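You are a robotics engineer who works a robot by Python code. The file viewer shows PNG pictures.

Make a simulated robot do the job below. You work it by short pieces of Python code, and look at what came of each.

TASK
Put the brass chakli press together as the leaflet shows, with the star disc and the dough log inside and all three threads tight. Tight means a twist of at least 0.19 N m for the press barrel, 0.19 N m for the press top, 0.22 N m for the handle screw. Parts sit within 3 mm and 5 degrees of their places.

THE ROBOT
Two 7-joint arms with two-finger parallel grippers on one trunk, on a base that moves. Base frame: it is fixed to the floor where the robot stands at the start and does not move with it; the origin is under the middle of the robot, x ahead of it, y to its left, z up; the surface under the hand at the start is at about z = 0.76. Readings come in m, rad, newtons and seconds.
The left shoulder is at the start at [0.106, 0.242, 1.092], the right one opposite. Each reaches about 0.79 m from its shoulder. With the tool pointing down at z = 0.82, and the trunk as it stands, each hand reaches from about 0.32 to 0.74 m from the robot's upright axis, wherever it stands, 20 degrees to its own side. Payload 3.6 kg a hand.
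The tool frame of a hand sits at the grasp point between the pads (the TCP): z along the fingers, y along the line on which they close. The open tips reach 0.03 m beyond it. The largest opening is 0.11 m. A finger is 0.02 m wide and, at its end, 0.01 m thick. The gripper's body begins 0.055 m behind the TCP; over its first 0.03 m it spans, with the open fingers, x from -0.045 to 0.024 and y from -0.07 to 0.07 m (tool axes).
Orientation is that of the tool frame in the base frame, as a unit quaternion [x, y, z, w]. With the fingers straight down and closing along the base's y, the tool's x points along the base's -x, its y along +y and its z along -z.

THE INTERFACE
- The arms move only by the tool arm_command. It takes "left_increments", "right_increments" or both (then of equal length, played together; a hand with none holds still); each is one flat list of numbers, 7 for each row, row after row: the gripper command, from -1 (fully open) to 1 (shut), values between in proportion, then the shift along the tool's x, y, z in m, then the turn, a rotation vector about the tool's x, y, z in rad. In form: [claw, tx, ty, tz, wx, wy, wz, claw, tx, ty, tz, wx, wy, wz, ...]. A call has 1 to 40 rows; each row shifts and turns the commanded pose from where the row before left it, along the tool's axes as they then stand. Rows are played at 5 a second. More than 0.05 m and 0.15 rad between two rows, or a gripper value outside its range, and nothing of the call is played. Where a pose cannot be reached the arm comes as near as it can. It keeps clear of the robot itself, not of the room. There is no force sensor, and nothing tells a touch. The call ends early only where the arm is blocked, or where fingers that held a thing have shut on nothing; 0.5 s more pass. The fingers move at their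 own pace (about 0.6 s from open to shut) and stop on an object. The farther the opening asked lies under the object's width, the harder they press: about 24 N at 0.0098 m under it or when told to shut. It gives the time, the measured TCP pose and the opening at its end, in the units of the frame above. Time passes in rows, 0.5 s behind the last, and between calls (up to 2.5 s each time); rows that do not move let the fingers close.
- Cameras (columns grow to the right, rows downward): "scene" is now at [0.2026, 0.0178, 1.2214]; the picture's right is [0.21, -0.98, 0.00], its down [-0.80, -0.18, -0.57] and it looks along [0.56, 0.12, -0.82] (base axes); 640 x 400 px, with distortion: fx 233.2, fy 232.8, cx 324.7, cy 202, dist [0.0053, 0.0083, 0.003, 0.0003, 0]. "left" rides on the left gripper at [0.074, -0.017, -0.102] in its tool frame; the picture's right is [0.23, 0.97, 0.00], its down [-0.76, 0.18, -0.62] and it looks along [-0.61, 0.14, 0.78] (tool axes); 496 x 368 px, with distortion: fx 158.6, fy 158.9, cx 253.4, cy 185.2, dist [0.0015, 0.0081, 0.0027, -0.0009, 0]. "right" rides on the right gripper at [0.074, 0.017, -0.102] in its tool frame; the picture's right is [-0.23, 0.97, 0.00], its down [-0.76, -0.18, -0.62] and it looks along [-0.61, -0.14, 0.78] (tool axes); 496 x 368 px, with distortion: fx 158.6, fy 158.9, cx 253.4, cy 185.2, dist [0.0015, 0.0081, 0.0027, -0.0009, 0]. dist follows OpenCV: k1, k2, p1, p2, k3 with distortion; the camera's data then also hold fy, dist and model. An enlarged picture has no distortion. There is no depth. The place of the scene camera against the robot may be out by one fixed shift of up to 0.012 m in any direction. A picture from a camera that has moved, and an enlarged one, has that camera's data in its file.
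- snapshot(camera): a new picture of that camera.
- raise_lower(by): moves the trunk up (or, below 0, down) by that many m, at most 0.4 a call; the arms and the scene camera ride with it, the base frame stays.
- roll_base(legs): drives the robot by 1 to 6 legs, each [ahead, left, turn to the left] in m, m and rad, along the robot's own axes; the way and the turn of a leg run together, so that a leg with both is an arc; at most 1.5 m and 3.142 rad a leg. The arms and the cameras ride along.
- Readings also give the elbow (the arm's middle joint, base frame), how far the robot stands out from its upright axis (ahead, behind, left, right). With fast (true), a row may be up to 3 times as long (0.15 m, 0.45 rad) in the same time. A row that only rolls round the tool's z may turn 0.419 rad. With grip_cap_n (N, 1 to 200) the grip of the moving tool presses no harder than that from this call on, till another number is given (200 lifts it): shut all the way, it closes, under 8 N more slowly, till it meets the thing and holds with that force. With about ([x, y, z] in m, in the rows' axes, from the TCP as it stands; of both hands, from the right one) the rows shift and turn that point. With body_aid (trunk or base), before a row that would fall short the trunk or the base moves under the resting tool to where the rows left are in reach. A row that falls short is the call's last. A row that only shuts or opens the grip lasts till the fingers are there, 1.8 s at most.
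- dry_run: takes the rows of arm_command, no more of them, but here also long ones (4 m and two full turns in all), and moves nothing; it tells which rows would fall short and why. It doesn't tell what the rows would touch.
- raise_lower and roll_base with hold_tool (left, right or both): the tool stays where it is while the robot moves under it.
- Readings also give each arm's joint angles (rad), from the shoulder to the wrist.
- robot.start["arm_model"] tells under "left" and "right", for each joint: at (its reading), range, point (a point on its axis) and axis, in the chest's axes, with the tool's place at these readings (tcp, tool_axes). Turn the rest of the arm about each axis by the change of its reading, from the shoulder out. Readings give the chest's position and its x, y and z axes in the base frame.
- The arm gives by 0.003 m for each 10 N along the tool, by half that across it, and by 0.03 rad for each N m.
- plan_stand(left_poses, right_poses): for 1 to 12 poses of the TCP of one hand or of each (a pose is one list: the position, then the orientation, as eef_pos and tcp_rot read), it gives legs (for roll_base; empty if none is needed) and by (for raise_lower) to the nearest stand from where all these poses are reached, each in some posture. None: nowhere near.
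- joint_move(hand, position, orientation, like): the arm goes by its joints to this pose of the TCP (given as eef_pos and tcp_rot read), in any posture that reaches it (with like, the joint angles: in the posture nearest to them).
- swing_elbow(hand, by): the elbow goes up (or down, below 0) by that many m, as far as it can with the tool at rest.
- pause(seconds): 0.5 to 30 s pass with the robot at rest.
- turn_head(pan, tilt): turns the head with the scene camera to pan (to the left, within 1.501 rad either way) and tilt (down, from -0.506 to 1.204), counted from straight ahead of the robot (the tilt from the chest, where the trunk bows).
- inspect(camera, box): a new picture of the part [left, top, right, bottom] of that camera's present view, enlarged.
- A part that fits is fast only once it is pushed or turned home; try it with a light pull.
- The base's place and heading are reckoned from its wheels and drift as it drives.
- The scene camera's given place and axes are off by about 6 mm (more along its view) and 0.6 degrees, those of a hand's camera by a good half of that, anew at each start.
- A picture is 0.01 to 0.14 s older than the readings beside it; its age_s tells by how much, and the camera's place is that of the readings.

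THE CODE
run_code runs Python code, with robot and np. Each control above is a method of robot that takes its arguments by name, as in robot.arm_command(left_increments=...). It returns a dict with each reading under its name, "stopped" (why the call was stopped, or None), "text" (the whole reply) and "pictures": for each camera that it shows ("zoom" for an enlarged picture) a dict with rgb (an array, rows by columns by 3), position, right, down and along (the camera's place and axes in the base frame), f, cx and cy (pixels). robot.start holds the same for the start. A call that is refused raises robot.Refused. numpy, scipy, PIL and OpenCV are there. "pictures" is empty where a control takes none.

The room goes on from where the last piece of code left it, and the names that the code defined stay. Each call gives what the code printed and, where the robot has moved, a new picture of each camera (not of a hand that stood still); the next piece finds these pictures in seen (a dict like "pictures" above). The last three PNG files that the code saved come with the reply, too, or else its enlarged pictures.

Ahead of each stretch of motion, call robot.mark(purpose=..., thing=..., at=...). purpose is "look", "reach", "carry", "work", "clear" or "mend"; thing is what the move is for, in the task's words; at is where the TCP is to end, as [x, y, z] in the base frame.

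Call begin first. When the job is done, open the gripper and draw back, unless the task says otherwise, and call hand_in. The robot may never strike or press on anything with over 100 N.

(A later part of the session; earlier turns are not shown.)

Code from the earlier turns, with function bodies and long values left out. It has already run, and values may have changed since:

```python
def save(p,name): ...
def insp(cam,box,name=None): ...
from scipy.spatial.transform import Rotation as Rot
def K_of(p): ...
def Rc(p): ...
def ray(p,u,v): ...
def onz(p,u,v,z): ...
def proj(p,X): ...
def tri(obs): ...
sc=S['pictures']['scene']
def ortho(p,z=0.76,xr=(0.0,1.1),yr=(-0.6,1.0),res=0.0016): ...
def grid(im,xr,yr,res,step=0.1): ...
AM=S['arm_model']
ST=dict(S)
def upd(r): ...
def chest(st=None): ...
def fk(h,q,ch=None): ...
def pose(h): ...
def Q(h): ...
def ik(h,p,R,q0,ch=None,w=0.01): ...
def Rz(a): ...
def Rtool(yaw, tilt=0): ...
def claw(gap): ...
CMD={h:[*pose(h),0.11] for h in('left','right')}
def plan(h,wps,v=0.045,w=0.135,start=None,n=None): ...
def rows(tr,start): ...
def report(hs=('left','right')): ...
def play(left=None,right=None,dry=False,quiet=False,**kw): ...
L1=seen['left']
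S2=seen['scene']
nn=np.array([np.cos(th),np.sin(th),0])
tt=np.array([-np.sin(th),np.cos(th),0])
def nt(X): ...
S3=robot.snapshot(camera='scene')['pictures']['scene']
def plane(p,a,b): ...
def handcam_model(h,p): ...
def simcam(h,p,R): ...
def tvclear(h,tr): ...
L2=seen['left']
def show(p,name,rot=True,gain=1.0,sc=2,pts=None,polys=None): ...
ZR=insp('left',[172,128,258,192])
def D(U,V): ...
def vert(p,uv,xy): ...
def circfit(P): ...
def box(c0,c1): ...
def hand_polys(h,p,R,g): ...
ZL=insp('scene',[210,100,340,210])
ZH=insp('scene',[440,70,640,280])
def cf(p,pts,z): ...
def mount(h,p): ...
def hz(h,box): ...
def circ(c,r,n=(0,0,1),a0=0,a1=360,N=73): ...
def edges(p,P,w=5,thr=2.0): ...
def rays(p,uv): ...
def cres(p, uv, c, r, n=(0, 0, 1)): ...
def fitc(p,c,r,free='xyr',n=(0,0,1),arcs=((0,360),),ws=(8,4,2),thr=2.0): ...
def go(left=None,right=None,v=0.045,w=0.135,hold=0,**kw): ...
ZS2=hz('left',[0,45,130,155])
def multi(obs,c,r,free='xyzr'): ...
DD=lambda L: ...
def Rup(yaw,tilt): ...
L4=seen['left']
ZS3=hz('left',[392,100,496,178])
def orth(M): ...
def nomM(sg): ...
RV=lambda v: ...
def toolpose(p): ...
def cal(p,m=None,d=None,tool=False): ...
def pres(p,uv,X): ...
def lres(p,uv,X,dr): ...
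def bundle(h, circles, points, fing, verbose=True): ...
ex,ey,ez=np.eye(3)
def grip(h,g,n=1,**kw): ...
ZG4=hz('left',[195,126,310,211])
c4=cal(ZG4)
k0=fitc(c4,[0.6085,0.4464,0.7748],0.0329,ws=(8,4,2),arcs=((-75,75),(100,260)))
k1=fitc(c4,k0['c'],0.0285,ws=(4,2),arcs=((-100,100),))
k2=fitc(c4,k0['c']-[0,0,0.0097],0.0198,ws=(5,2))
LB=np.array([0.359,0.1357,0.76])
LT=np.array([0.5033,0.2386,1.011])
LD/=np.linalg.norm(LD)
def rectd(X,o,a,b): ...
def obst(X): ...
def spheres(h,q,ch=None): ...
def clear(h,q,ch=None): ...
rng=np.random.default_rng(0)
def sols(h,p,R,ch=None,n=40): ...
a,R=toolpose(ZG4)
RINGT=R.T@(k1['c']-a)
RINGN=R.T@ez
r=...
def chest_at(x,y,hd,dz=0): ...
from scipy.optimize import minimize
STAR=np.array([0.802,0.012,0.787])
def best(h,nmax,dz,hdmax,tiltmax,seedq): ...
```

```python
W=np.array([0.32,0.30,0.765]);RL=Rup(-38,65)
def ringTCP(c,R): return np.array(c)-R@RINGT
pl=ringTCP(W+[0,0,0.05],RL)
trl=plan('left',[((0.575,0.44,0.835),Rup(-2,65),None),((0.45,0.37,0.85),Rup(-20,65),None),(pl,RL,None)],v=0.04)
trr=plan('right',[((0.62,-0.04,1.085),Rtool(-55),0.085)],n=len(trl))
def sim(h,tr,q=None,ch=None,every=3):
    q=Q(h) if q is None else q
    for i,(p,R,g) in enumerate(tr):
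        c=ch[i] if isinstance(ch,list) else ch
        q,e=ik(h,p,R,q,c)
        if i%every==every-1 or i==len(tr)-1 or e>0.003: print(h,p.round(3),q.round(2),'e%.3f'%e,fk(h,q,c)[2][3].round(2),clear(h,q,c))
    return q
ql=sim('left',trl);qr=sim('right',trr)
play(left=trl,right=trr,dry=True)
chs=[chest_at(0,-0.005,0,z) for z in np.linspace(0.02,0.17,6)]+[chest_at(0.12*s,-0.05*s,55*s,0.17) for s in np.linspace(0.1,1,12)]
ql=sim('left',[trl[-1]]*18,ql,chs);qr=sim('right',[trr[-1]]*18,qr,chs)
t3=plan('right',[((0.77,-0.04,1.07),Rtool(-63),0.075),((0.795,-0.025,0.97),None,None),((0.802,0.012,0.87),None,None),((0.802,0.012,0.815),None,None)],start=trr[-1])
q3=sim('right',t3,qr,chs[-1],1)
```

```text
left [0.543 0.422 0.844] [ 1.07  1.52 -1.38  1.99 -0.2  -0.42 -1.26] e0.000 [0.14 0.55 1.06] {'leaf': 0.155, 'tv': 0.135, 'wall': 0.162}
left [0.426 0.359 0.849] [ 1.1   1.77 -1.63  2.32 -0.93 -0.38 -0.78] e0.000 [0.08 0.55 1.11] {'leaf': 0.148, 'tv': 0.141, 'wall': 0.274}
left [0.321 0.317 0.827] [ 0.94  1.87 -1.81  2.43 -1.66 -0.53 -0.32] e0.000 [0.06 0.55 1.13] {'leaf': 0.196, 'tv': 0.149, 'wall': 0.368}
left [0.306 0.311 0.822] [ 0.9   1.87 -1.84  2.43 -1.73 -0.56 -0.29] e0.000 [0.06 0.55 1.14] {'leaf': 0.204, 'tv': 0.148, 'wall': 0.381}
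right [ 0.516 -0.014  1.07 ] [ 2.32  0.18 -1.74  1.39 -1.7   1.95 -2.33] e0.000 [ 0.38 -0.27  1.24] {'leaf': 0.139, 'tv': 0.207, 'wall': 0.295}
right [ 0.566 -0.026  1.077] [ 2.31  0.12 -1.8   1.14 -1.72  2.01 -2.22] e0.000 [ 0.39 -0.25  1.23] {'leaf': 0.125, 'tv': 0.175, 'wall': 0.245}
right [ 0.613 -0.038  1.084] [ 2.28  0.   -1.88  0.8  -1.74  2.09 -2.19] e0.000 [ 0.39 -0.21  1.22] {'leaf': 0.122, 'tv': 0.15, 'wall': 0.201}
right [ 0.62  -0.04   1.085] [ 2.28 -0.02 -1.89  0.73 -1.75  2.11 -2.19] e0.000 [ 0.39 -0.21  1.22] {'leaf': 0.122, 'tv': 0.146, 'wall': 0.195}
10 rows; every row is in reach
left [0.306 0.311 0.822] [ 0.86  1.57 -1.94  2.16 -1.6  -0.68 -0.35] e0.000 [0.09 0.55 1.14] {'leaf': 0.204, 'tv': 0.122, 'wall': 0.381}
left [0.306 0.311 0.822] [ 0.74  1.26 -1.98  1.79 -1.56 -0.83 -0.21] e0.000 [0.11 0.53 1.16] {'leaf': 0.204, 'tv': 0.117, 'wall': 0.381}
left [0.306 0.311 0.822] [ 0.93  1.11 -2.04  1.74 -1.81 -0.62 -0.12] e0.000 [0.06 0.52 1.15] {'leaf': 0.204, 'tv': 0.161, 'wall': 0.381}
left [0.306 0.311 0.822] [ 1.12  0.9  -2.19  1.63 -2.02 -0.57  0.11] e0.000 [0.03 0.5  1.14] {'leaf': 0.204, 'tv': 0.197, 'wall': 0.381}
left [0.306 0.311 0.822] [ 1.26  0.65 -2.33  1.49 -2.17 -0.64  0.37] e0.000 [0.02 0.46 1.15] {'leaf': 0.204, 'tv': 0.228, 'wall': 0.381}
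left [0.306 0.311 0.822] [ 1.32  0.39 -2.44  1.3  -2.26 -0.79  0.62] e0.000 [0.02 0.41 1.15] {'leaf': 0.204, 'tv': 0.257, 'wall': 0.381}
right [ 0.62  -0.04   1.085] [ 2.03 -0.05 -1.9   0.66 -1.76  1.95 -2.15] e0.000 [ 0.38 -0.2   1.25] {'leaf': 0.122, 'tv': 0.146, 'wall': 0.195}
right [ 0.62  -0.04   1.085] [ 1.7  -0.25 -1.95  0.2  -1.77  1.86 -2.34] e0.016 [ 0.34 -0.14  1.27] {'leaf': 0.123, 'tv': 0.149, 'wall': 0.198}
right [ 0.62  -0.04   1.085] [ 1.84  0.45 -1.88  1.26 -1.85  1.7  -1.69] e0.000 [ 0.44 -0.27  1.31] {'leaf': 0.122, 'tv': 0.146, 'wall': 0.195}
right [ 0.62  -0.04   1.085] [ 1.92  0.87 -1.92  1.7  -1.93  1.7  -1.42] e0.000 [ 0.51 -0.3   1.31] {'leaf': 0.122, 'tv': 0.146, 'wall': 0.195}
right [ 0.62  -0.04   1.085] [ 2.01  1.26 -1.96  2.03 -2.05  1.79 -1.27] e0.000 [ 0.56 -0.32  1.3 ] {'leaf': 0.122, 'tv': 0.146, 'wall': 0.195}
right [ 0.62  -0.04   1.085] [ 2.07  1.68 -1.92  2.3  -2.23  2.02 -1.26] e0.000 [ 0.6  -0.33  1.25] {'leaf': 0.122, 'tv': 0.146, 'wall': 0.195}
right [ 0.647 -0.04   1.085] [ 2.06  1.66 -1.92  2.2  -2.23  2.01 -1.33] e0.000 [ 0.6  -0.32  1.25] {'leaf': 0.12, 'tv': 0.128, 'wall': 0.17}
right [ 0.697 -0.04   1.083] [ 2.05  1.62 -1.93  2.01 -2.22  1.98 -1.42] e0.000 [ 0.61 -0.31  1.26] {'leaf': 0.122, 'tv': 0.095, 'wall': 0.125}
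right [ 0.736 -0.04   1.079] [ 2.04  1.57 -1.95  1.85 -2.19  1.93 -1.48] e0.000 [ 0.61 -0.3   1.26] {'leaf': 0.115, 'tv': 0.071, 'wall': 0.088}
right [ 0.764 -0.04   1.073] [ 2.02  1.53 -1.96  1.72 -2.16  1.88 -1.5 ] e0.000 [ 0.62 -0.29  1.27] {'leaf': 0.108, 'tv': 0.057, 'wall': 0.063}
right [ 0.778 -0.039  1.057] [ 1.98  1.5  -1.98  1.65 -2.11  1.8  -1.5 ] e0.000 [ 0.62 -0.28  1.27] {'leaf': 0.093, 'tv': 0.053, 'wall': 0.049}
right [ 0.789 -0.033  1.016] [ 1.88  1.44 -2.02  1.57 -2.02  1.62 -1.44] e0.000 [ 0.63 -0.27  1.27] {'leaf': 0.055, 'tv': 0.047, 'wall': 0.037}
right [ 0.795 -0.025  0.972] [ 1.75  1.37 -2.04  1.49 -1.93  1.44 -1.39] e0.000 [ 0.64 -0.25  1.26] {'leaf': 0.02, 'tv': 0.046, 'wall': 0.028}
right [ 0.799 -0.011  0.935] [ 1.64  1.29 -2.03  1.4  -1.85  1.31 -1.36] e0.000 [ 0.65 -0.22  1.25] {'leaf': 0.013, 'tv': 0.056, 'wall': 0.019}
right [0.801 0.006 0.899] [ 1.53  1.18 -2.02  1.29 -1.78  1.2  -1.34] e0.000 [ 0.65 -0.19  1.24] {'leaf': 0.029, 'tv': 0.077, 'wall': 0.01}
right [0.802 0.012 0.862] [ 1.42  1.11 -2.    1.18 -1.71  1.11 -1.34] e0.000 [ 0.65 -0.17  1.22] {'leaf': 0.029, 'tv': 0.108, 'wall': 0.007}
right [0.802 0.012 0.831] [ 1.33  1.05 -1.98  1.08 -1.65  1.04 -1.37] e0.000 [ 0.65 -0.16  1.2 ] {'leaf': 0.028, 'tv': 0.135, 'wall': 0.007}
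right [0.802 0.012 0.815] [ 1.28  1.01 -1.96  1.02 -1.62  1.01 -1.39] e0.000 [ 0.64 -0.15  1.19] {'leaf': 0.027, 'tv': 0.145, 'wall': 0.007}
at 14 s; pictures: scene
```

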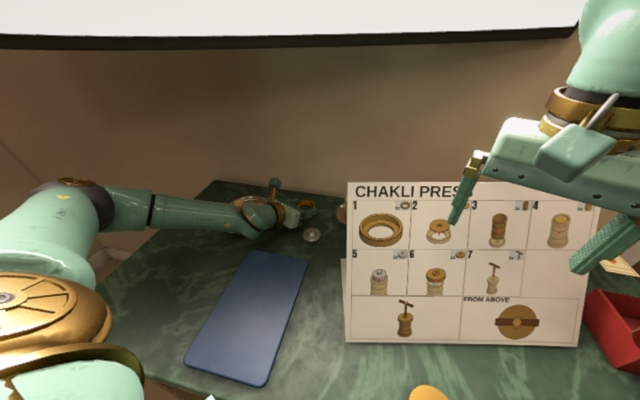

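```python
RL=Rup(-58,65);pl=ringTCP(W+[0,0,0.06],RL)
trl=plan('left',[((0.58,0.442,0.835),Rup(-1,65),None),((0.45,0.375,0.85),Rup(-28,65),None),(pl,RL,None)],v=0.04)
trr=plan('right',[((0.585,-0.04,1.075),Rtool(-50),0.085)],n=len(trl))
d=play(left=trl,right=trr,dry=True)
if 'every row' in d['text']:
    robot.mark(purpose="carry",thing="press base ring",at=list(pl))
    r=play(left=trl,right=trr)
```

```text
10 rows; every row is in reach
left pos [0.3123 0.3132 0.8318] err mm [ 1.9866 -2.4266 -0.6524] rot err [ 0.0015 -0.0005  0.003 ] gap 0.0655 q [ 0.59   1.874 -1.391  2.285 -2.477 -0.625  0.469] elbow [0.0879, 0.5478, 1.1547]
right pos [ 0.5849 -0.0397  1.0761] err mm [-0.1  0.3  1.1] rot err [-0.0001  0.0045  0.0009] gap 0.0859 q [ 2.3    0.119 -1.827  1.063 -1.73   2.023 -2.039] elbow [0.3859, -0.2502, 1.2294]
at 17 s; pictures: scene, right, left
```

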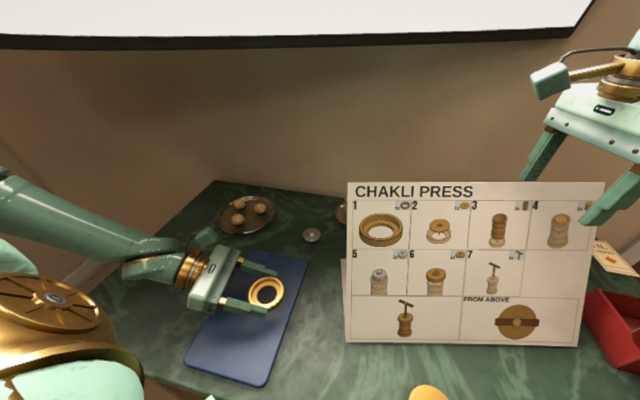

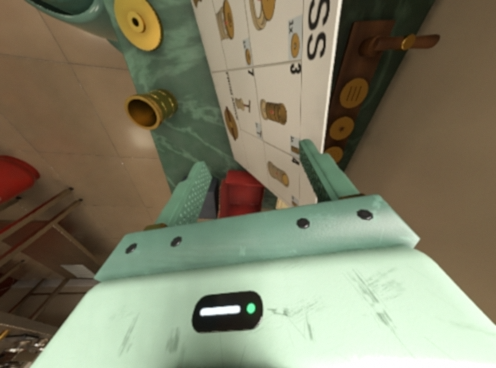

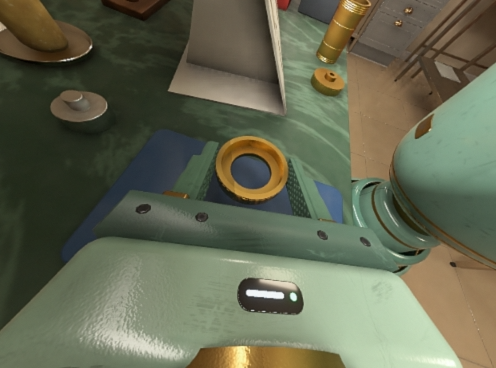

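```python
L5=seen['left'];R5=seen['right'];S5=seen['scene']
Zt=insp('left',[330,50,496,290])
show(Zt,'a.png',False,1.2,polys=[circ([0,-0.005,z],0.1) for z in(0.3,0.5,0.6,0.7,0.76)]+[circ([0,-0.005,0.2],0.277)])
show(L5,'b.png',False,1.2,sc=3,polys=[circ([0,-0.005,z],r) for z in(0.76,) for r in(0.1,0.15,0.2)])
ZR5=hz('right',[310,15,445,175]);show(ZR5,'c.png',False,1.5,pts=[STAR,[0.735,0.144,0.876]])
ZB5=hz('right',[118,82,184,136]);ZT5=hz('right',[105,0,175,58]);ZK5=hz('right',[315,105,370,150])
FR1=hz('right',[145,155,231,219]);FR2=hz('right',[285,132,371,196])
print('TR',onz(S5,604,181,1.01),onz(S5,347,182,1.01))
```

```text
TR [ 0.7836 -0.1197  1.01  ] [0.5044 0.2398 1.01  ]
at 17 s; pictures: a.png, b.png, c.png
```

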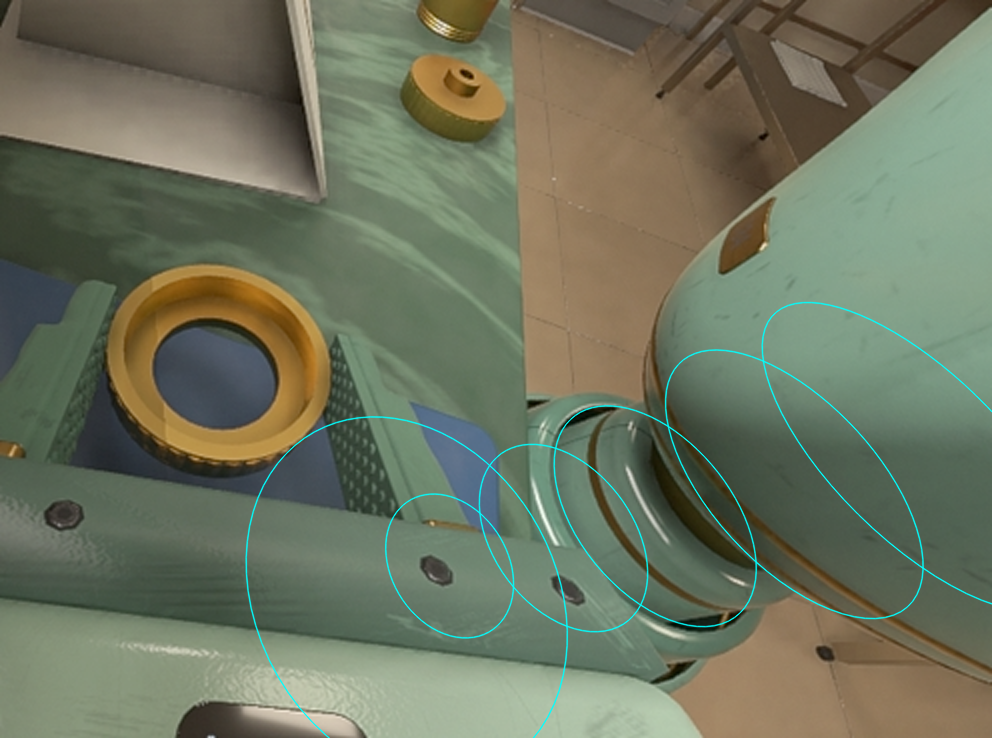

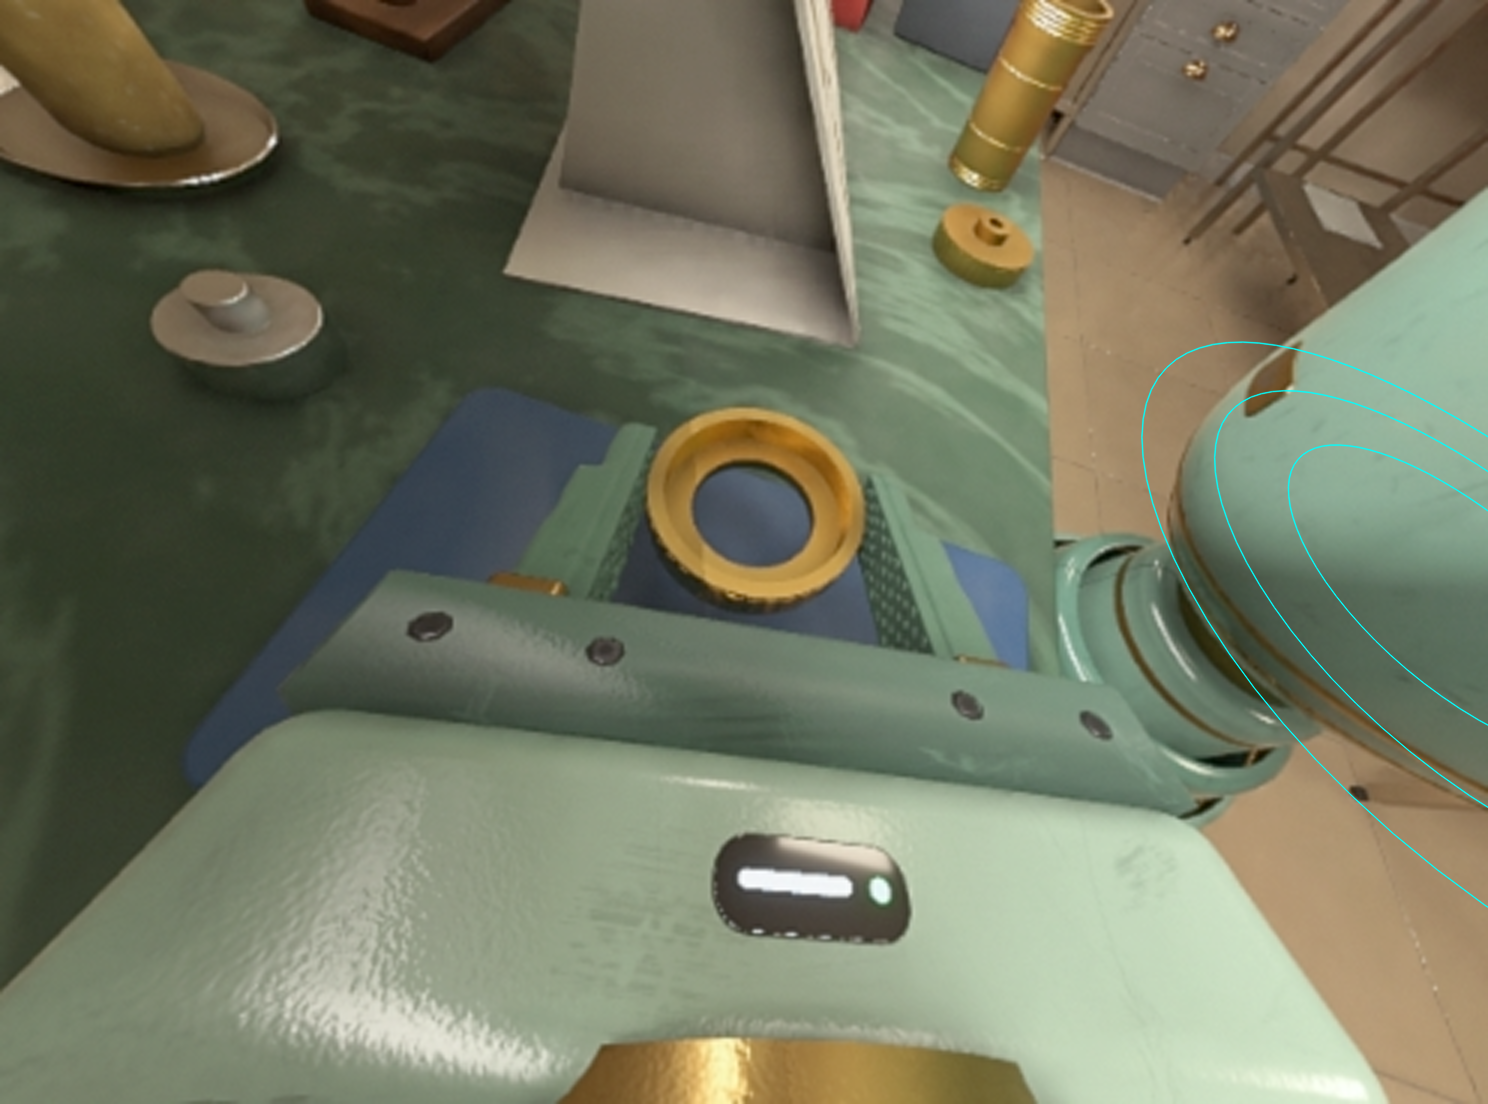

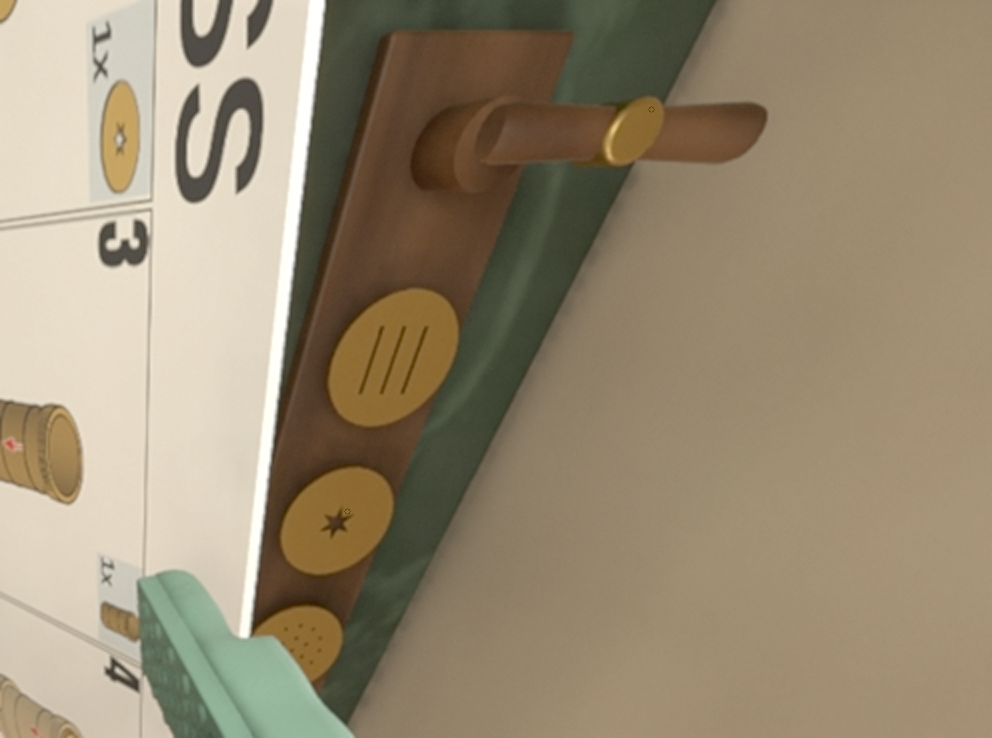

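```python
n2,d2=plane(S5,(347,182),(604,181))
for uv in[(308,0),(280,300),(240,635),(324,0),(251,637)]:
    r=ray(ZR5,*D(*uv));o=ZR5['position'];print(uv,o+r*(d2-n2@o)/(n2@r))
print('star',tri([(cal(ZR),*D(432,425)),(cal(ZS3),*D(857,282)),(ZR5,*D(336,522))]),'head',tri([(cal(ZR),*D(503,641)),(cal(ZS2),*D(280,673)),(ZR5,*D(636,130))]))
print('table back',[nt(onz(ZR5,*D(*uv),0.76)) for uv in[(712,5),(520,385),(355,715)]])
def sph_polys(p,C,r): return [circ(c,rr,c-p['position'],N=25) for c,rr in zip(C,r)]
show(ZL,'a.png',False,1.3,polys=sph_polys(ZL,*spheres('left',np.array([1.216,1.323,-0.932,1.7,2.108,-1.206,-0.209])))[6:])
show(S2,'b.png',False,1.3,polys=sph_polys(S2,*spheres('right',np.array([2.323,0.204,-1.693,1.562,-1.686,1.906,-2.429])))[9:]+sph_polys(S2,*spheres('left',np.array([1.88,1.19,-1.278,1.939,2.67,-2.431,1.494])))[4:])
ZB6=hz('left',[290,0,400,100]);show(ZB6,'c.png',False,1.1);ZP6=hz('left',[40,80,120,140])
```

```text
(308, 0) [0.5856 0.0674 1.0383]
(280, 300) [0.6056 0.0409 1.0385]
(240, 635) [ 0.6384 -0.0062  1.0406]
(324, 0) [0.5879 0.0689 1.0364]
(251, 637) [ 0.642  -0.006   1.0385]
star (array([0.8042, 0.0061, 0.7871]), [np.float64(0.002157251550160831), np.float64(0.001206529472366444), np.float64(0.0027529912811373076)]) head (array([0.7373, 0.1405, 0.8765]), [np.float64(0.0009439736550924757), np.float64(0.0015409477167273406), np.float64(0.0021578171625632765)])
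table back [array([ 0.8177, -0.1204,  0.76  ]), array([ 0.8161, -0.2534,  0.76  ]), array([ 0.8148, -0.4509,  0.76  ])]
at 17 s; pictures: a.png, b.png, c.png
```

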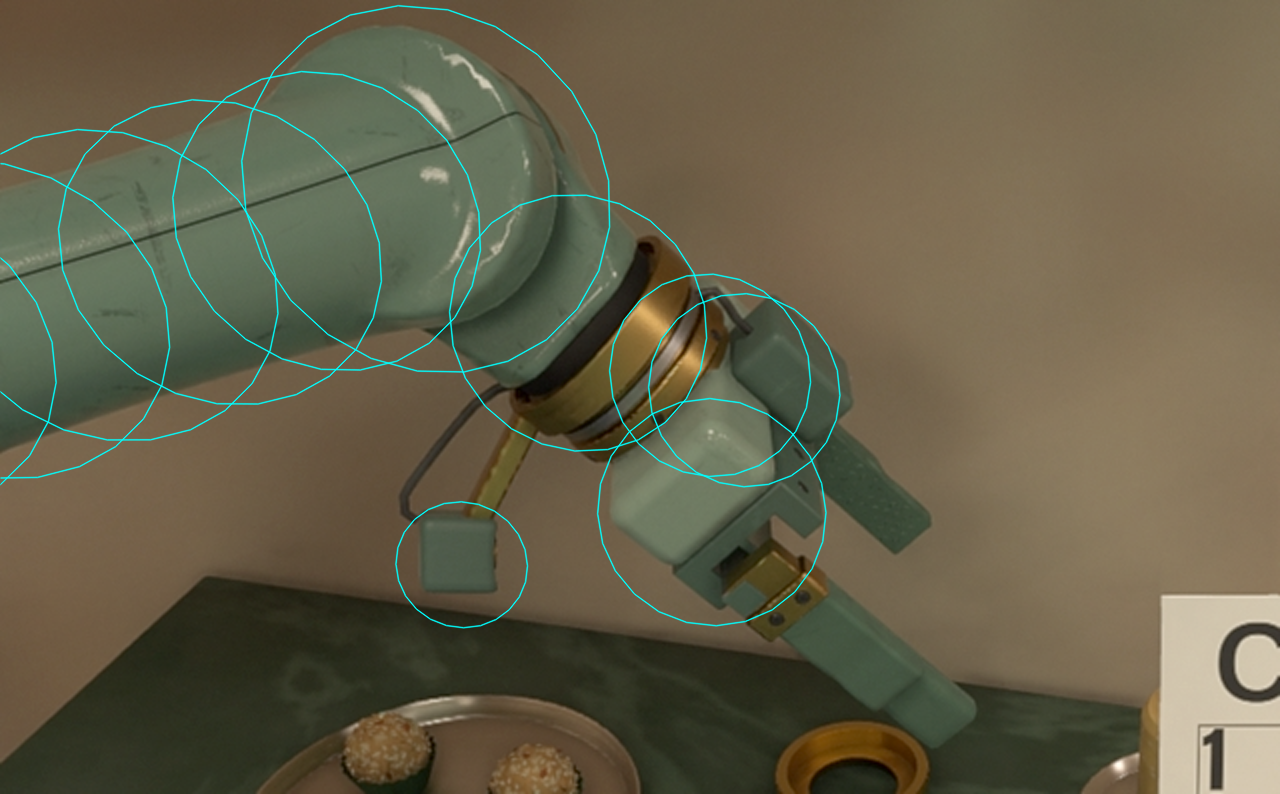

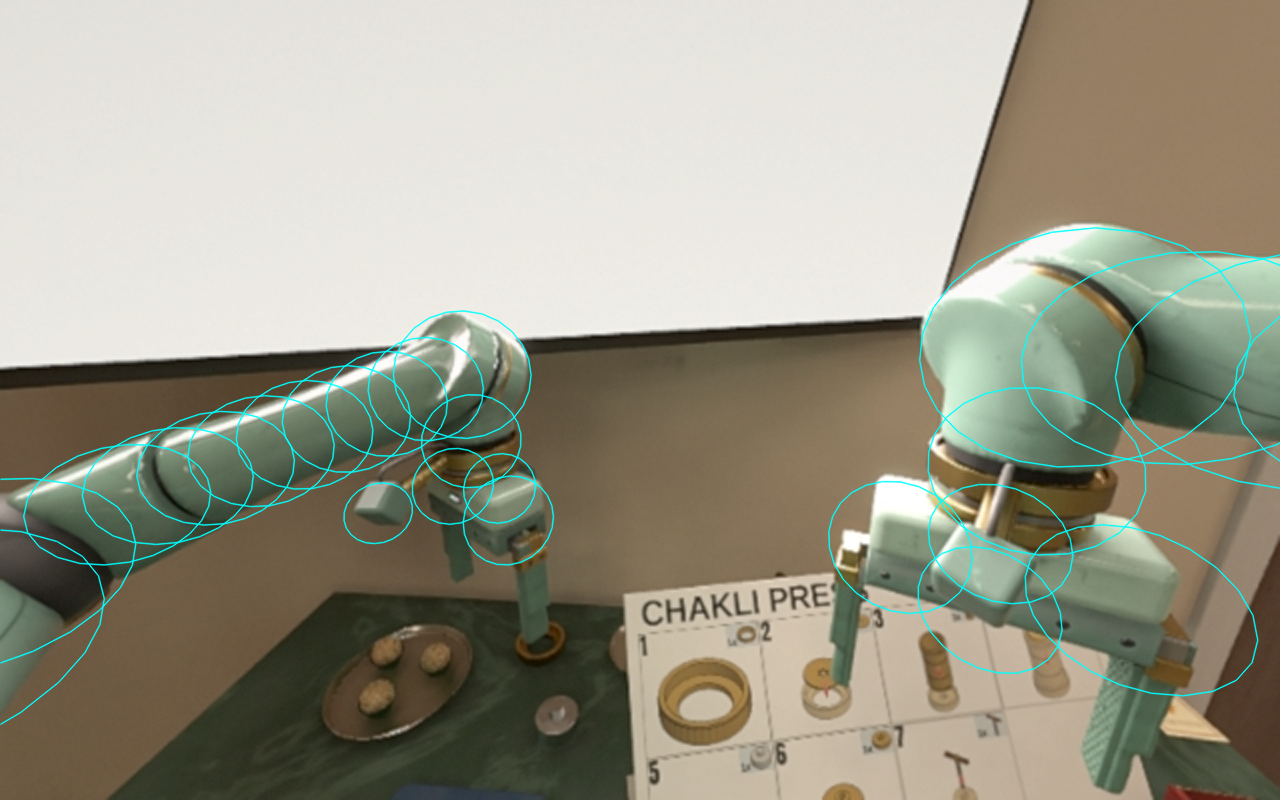

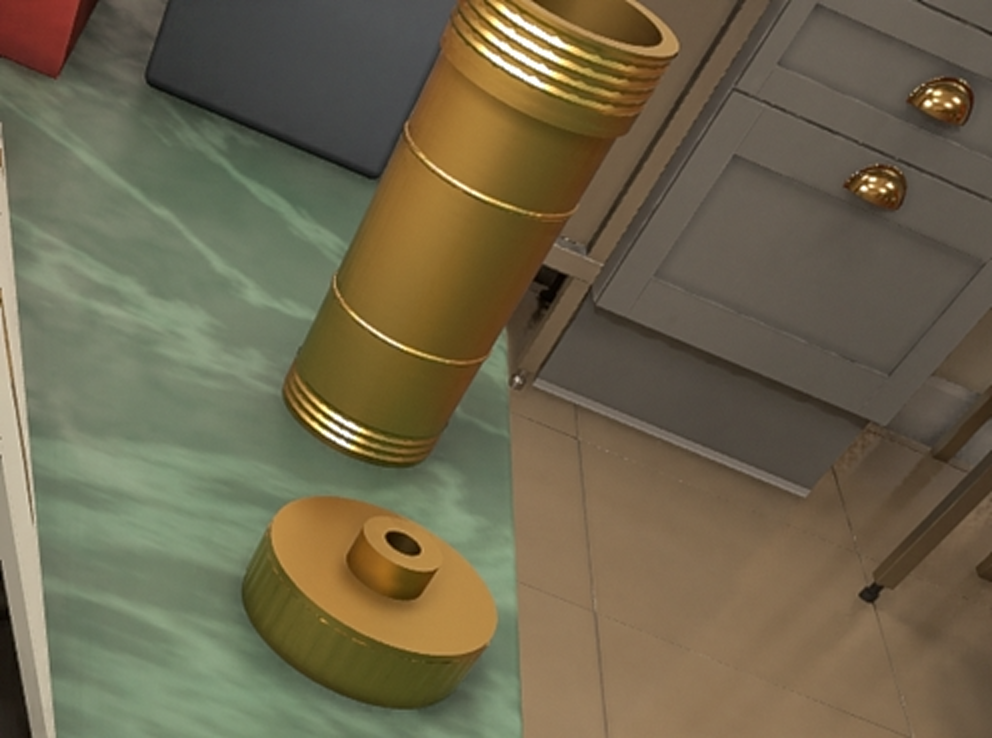

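```python
def lp(z):
    a=onz(S5,347,182,z);b=onz(S5,604,181,z);return np.array([a+(b-a)*s for s in np.linspace(0,1,20)])
PP=[lp(z) for z in(1.01,1.024,1.038)]
def vis(p,P):
    c=(P-p['position'])@Rc(p);return P[(c[:,2]>0)&(np.abs(c[:,0]/c[:,2])<1.7)&(np.abs(c[:,1]/c[:,2])<1.3)]
for n,p in zip('abc',(L1,L2,R5)): show(p,n+'.png',False,1.3,sc=2,polys=[v for v in (vis(p,P) for P in PP) if len(v)>1])
```

```text
at 17 s; pictures: a.png, b.png, c.png
```

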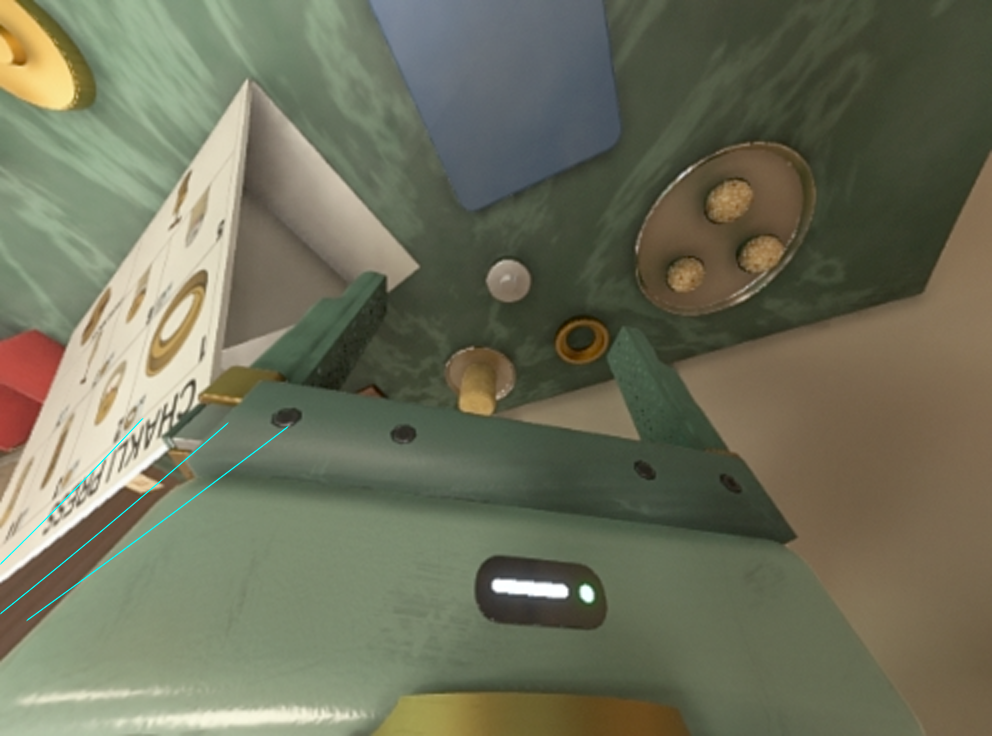

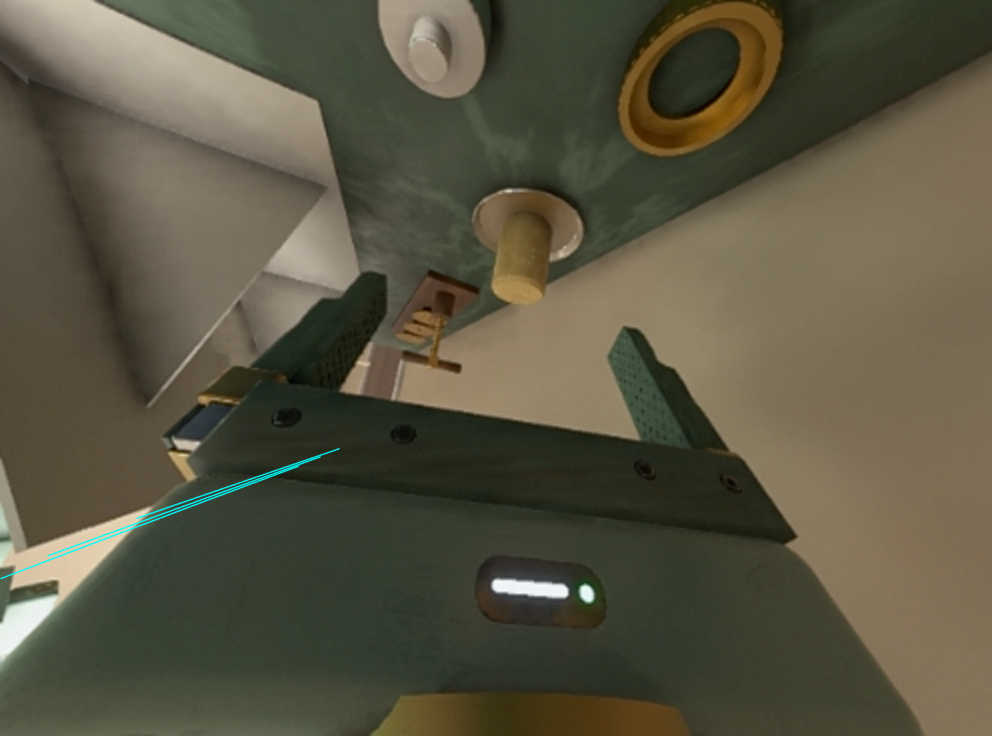

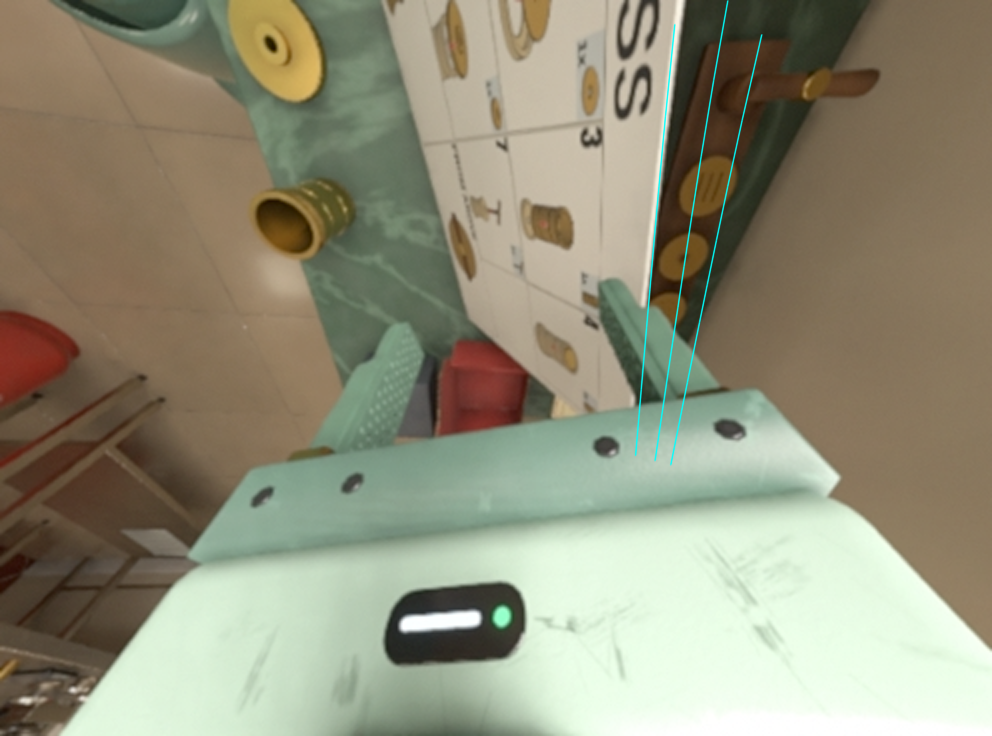

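```python
n2,d2=plane(L2,D(20,551),D(145,509));n3,d3=plane(L1,D(0,581),D(170,450))
for uv in[(324,0),(251,637)]:
    r=ray(ZR5,*D(*uv));o=ZR5['position']
    for n_,d_ in((n2,d2),(n3,d3)):
        X=o+r*(d_-n_@o)/(n_@r);print(uv,X,X@[0.8,0.6,0])
r=ray(L2,*D(20,551));o=L2['position'];X=o+r*(d3-n3@o)/(n3@r);print('corner',X,X@[0.8,0.6,0])
print(tri([(L2,*D(14,553)),(S5,347,182),(sc,228,103)]))
print([P[:,2].min() for P in hand_polys('right',*pose('right'),0.086)[1:3]],[(P@[0.8,0.6,0]).max() for P in hand_polys('right',*pose('right'),0.086)[1:3]])
```

```text
(324, 0) [0.5913 0.0728 1.0233] 0.5167201413320109
(324, 0) [0.5921 0.0736 1.0206] 0.5177833222589211
(251, 637) [ 0.6516 -0.0095  1.024 ] 0.5155818061981612
(251, 637) [ 0.6515 -0.0095  1.0241] 0.515521679220961
corner [0.4799 0.2292 1.0208] 0.5214237466723283
(array([0.4805, 0.2251, 1.0246]), [np.float64(0.002521456101363294), np.float64(0.0035692394796002862), np.float64(0.0011859364721040577)])
[np.float64(1.045886770778587), np.float64(1.0462231323672948)] [np.float64(0.49777356007708284), np.float64(0.4019219435893586)]
at 17 s; pictures: none, as the robot has not moved
```

```python
LT=np.array([0.479,0.225,1.025]);LD=np.array([0.595,-0.804,0]);LD/=np.linalg.norm(LD);STAR=np.array([0.803,0.007,0.787])
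for dz in(0.1,0.14,0.18): best('right',0.085,dz,55,0,[2,0.7,-2.2,1.1,-1.6,1.4,0])
qq=sim('right',[tuple(CMD['right'])]*5,None,[chest_at(0,-0.005,0,z) for z in np.linspace(0.03,0.15,5)],1)
robot.mark(purpose="reach",thing="star disc",at=list(CMD['right'][0]))
r=upd(robot.raise_lower(by=0.15,hold_tool='both'));print(r['text'])
```

```text
right 0.085 0.1 55 0 clear 0.047 base [ 0.1913 -0.2244] hd 55 tilt -0 [ 1.81  0.67 -2.49  1.24 -1.37  0.94] True
right 0.085 0.14 55 0 clear 0.048 base [ 0.1667 -0.1682] hd 55 tilt -0 [ 1.65  0.73 -2.49  1.13 -1.3   0.87] True
right 0.085 0.18 55 0 clear 0.048 base [ 0.1415 -0.1109] hd 55 tilt -0 [ 1.46  0.75 -2.49  0.93 -1.11  0.82] True
right [ 0.585 -0.04   1.075] [ 2.2   0.11 -1.84  1.05 -1.74  1.96 -2.01] e0.000 [ 0.38 -0.25  1.24] {'leaf': 0.099, 'tv': 0.172, 'wall': 0.228}
right [ 0.585 -0.04   1.075] [ 2.12  0.1  -1.85  1.03 -1.75  1.9  -2.  ] e0.000 [ 0.38 -0.25  1.26] {'leaf': 0.099, 'tv': 0.172, 'wall': 0.228}
right [ 0.585 -0.04   1.075] [ 2.03  0.09 -1.86  1.   -1.76  1.84 -1.99] e0.000 [ 0.38 -0.24  1.27] {'leaf': 0.099, 'tv': 0.172, 'wall': 0.228}
right [ 0.585 -0.04   1.075] [ 1.94  0.06 -1.88  0.95 -1.77  1.79 -2.  ] e0.000 [ 0.37 -0.23  1.28] {'leaf': 0.099, 'tv': 0.172, 'wall': 0.228}
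right [ 0.585 -0.04   1.075] [ 1.84  0.04 -1.89  0.88 -1.77  1.74 -2.01] e0.000 [ 0.36 -0.23  1.29] {'leaf': 0.099, 'tv': 0.172, 'wall': 0.228}
clock: 20.1
left_eef_pos: [0.313, 0.3139, 0.8303]
left_tcp_rot: [0.739, -0.409, 0.469, 0.26]
left_finger_gap: 0.0655
left_joint angles: [0.492, 1.363, -1.491, 1.754, -2.545, -0.656, 0.471]
left_elbow: [0.0934, 0.542, 1.1598]
right_eef_pos: [0.5855, -0.0402, 1.0752]
right_tcp_rot: [0.422, 0.906, -0.001, -0.002]
right_finger_gap: 0.0859
right_joint angles: [1.85, 0.051, -1.881, 0.904, -1.777, 1.749, -2.0]
right_elbow: [0.3651, -0.228, 1.2908]
trunk travel left (down, up): [-0.359, 0.404]
robot x, y, heading: [0.0009, -0.0052, -0.003]
stands out: [0.643, 0.278, 0.603, 0.305]
chest position: [0.0377, 0.0018, 1.2448]
chest axes: [[0.9949, 0.0022, -0.1009], [-0.0022, 1.0, -0.0003], [0.1009, 0.0006, 0.9949]]
head pan, tilt: [0.648, 0.681]
at 20 s; pictures: scene
```

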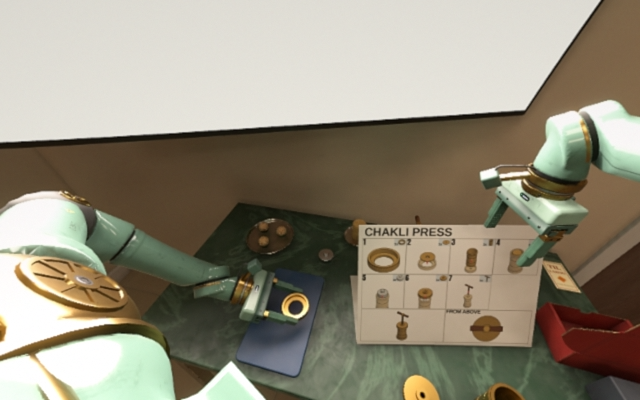

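```python
S6=seen['scene'];print(S6['position'],S6['along'],S6['right'])
print('corner',tri([(S6,525,114),(S5,570,39)]))
n2,d2=plane(S5,(0,51),(570,39))
for uv in[(0,148),(250,133),(525,114)]:
    r=ray(S6,*uv);o=S6['position'];print(uv,o+r*(d2-n2@o)/(n2@r))
n2,d2=plane(S6,(525,114),(606,0));m=np.array([0.7,0.714,0]);dd=np.cross(n2,[-0.714,0.7,0]);print('lean',dd/dd[2])
Zt=insp('left',[330,50,496,290])
show(Zt,'a.png',False,1.2,polys=[circ([0,-0.005,0.76],r) for r in(0.1,0.15)]+[circ([0,-0.005,0.68],0.15)])
for st in[(0.125,-0.085,52),(0.14,-0.12,52)]:
    chs=[chest_at(st[0]*s,st[1]*s,st[2]*s,0.15) for s in np.linspace(0.1,1,12)]
    print(st);ql=sim('left',[tuple(CMD['left'])]*12,None,chs,6);qr=sim('right',[tuple(CMD['right'])]*12,None,chs,6)
    t3=plan('right',[((0.76,-0.04,1.08),Rtool(-63),0.075),((0.79,-0.02,0.98),None,None),((0.802,0.007,0.87),None,None),((0.802,0.007,0.815),None,None)])
    q3=sim('right',t3,qr,chs[-1],2)
```

```text
[0.1373 0.0607 1.4001] [ 0.6181  0.4703 -0.6299] [ 0.6054 -0.7959 -0.0002]
corner (array([0.9061, 0.0235, 1.2041]), [np.float64(0.0004813954538389878), np.float64(0.0004813954538389268)])
(0, 148) [0.101  0.7922 1.1971]
(250, 133) [0.4246 0.4812 1.2001]
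(525, 114) [0.9067 0.0239 1.204 ]
lean [-0.0948 -0.0967  1.    ]
(0.125, -0.085, 52)
left [0.31  0.316 0.832] [ 1.18  0.98 -2.05  1.53 -2.86 -0.79  0.9 ] e0.000 [0.04 0.49 1.14] {'leaf': 0.213, 'tv': 0.193, 'wall': 0.346}
left [0.31  0.316 0.832] [ 1.29  0.47 -2.16  1.06 -2.85 -1.21  1.18] e0.000 [0.03 0.39 1.12] {'leaf': 0.213, 'tv': 0.25, 'wall': 0.346}
right [ 0.585 -0.04   1.075] [ 1.97  0.82 -1.91  1.82 -1.91  1.7  -1.37] e0.000 [ 0.51 -0.32  1.31] {'leaf': 0.099, 'tv': 0.172, 'wall': 0.228}
right [ 0.585 -0.04   1.075] [ 2.12  1.45 -1.96  2.36 -2.11  1.91 -1.07] e0.000 [ 0.63 -0.33  1.26] {'leaf': 0.099, 'tv': 0.172, 'wall': 0.228}
right [ 0.656 -0.04   1.078] [ 2.13  1.45 -1.98  2.12 -2.13  1.93 -1.26] e0.000 [ 0.63 -0.33  1.26] {'leaf': 0.103, 'tv': 0.123, 'wall': 0.162}
right [ 0.729 -0.04   1.08 ] [ 2.11  1.39 -1.99  1.83 -2.11  1.91 -1.39] e0.000 [ 0.63 -0.31  1.27] {'leaf': 0.101, 'tv': 0.075, 'wall': 0.095}
right [ 0.768 -0.039  1.074] [ 2.07  1.34 -2.    1.66 -2.07  1.86 -1.43] e0.000 [ 0.64 -0.3   1.27] {'leaf': 0.098, 'tv': 0.053, 'wall': 0.059}
right [ 0.787 -0.024  0.996] [ 1.86  1.25 -2.    1.52 -1.96  1.58 -1.35] e0.000 [ 0.65 -0.27  1.26] {'leaf': 0.042, 'tv': 0.043, 'wall': 0.035}
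right [ 0.798 -0.004  0.927] [ 1.65  1.12 -1.98  1.35 -1.86  1.37 -1.31] e0.000 [ 0.66 -0.23  1.23] {'leaf': 0.044, 'tv': 0.059, 'wall': 0.017}
right [0.802 0.007 0.858] [ 1.46  1.   -1.95  1.16 -1.77  1.2  -1.32] e0.000 [ 0.65 -0.19  1.19] {'leaf': 0.052, 'tv': 0.114, 'wall': 0.009}
right [0.802 0.007 0.815] [ 1.35  0.92 -1.92  1.03 -1.71  1.11 -1.35] e0.000 [ 0.65 -0.18  1.17] {'leaf': 0.023, 'tv': 0.153, 'wall': 0.009}
(0.14, -0.12, 52)
left [0.31  0.316 0.832] [ 1.17  1.   -2.05  1.49 -2.86 -0.86  0.93] e0.000 [0.04 0.48 1.14] {'leaf': 0.213, 'tv': 0.201, 'wall': 0.346}
left [0.31  0.316 0.832] [ 1.26  0.47 -2.12  0.92 -2.83 -1.38  1.24] e0.000 [0.04 0.35 1.12] {'leaf': 0.213, 'tv': 0.258, 'wall': 0.346}
right [ 0.585 -0.04   1.075] [ 1.96  0.77 -1.89  1.81 -1.91  1.69 -1.33] e0.000 [ 0.52 -0.32  1.31] {'leaf': 0.099, 'tv': 0.172, 'wall': 0.228}
right [ 0.585 -0.04   1.075] [ 2.07  1.3  -1.94  2.33 -2.05  1.83 -0.93] e0.000 [ 0.66 -0.32  1.28] {'leaf': 0.099, 'tv': 0.172, 'wall': 0.228}
right [ 0.656 -0.04   1.078] [ 2.09  1.33 -1.96  2.1  -2.07  1.86 -1.13] e0.000 [ 0.65 -0.33  1.28] {'leaf': 0.103, 'tv': 0.123, 'wall': 0.162}
right [ 0.729 -0.04   1.08 ] [ 2.08  1.3  -1.98  1.83 -2.06  1.86 -1.28] e0.000 [ 0.66 -0.32  1.28] {'leaf': 0.101, 'tv': 0.075, 'wall': 0.095}
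right [ 0.768 -0.039  1.074] [ 2.05  1.25 -1.99  1.66 -2.03  1.82 -1.33] e0.000 [ 0.66 -0.31  1.28] {'leaf': 0.098, 'tv': 0.053, 'wall': 0.059}
right [ 0.787 -0.024  0.996] [ 1.83  1.17 -1.98  1.52 -1.95  1.57 -1.27] e0.000 [ 0.67 -0.28  1.26] {'leaf': 0.042, 'tv': 0.043, 'wall': 0.035}
right [ 0.798 -0.004  0.927] [ 1.64  1.05 -1.96  1.35 -1.88  1.38 -1.24] e0.000 [ 0.67 -0.24  1.23] {'leaf': 0.044, 'tv': 0.059, 'wall': 0.017}
right [0.802 0.007 0.858] [ 1.46  0.92 -1.93  1.15 -1.8   1.22 -1.25] e0.000 [ 0.67 -0.21  1.19] {'leaf': 0.052, 'tv': 0.114, 'wall': 0.009}
right [0.802 0.007 0.815] [ 1.35  0.85 -1.9   1.02 -1.76  1.14 -1.28] e0.000 [ 0.66 -0.19  1.16] {'leaf': 0.022, 'tv': 0.154, 'wall': 0.009}
at 20 s; pictures: a.png
```

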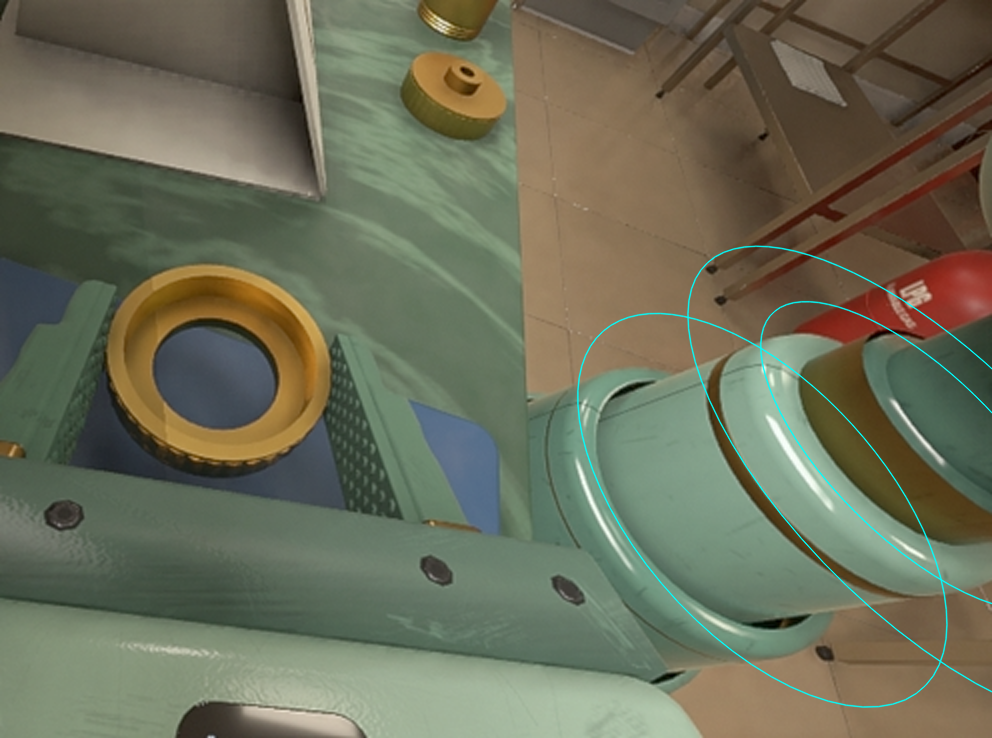

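```python
TV0=np.array([0.905,0.015,1.2])
def obst(X):
    return dict(leaf=np.minimum(rectd(X,LB,LT-LB,LD*0.435),rectd(X,LT+LD*0.07-[0.03,0.02,0.06],np.array([0.05,0.04,-0.2]),LD*0.29)),
      tv=rectd(X,TV0,np.array([-0.9,0.865,0]),np.array([-0.068,-0.068,0.7])),wall=0.82-np.atleast_2d(X)@nn)
def leg_to(x,y,hd):
    b=ST['robot x, y, heading'];th=np.radians(hd)-b[2];d=Rz(-np.degrees(b[2]+th/2))@[x-b[0],y-b[1],0]/np.sinc(th/2/np.pi)
    return [float(d[0]),float(d[1]),float(th)]
lg=leg_to(0.135,-0.055,48);print(lg)
r=upd(robot.roll_base(legs=[lg],hold_tool='both'));print(r['text']);report()
```

```text
[0.10548028740892147, -0.10288816910134925, 0.8407580409572782]
clock: 26.9
left_eef_pos: [0.323, 0.3062, 0.8317]
left_tcp_rot: [0.73, -0.421, 0.465, 0.271]
left_finger_gap: 0.0655
left_joint angles: [1.321, 0.616, -2.204, 1.349, -2.88, -0.977, 1.047]
left_elbow: [0.0505, 0.4472, 1.1374]
right_eef_pos: [0.5812, -0.0604, 1.0752]
right_tcp_rot: [0.439, 0.898, 0.001, 0.002]
right_finger_gap: 0.0859
right_joint angles: [2.129, 1.457, -1.955, 2.428, -2.11, 1.923, -1.091]
right_elbow: [0.6055, -0.3486, 1.2619]
trunk travel left (down, up): [-0.359, 0.404]
robot x, y, heading: [0.1303, -0.0469, 0.798]
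stands out: [0.492, 0.327, 0.48, 0.616]
chest position: [0.1565, -0.0225, 1.2454]
chest axes: [[0.6929, 0.714, -0.1008], [-0.7176, 0.6965, 0.0004], [0.0705, 0.0721, 0.9949]]
head pan, tilt: [0.648, 0.681]
left pos [0.323  0.3062 0.8317] err mm [12.6866 -9.4266 -0.7524] rot err [-0.0041  0.0024 -0.0366] gap 0.0655 q [ 1.321  0.616 -2.204  1.349 -2.88  -0.977  1.047] elbow [0.0505, 0.4472, 1.1374]
right pos [ 0.5812 -0.0604  1.0752] err mm [ -3.8 -20.4   0.2] rot err [ 0.0001 -0.0045 -0.0367] gap 0.0859 q [ 2.129  1.457 -1.955  2.428 -2.11   1.923 -1.091] elbow [0.6055, -0.3486, 1.2619]
at 27 s; pictures: scene, right, left
```

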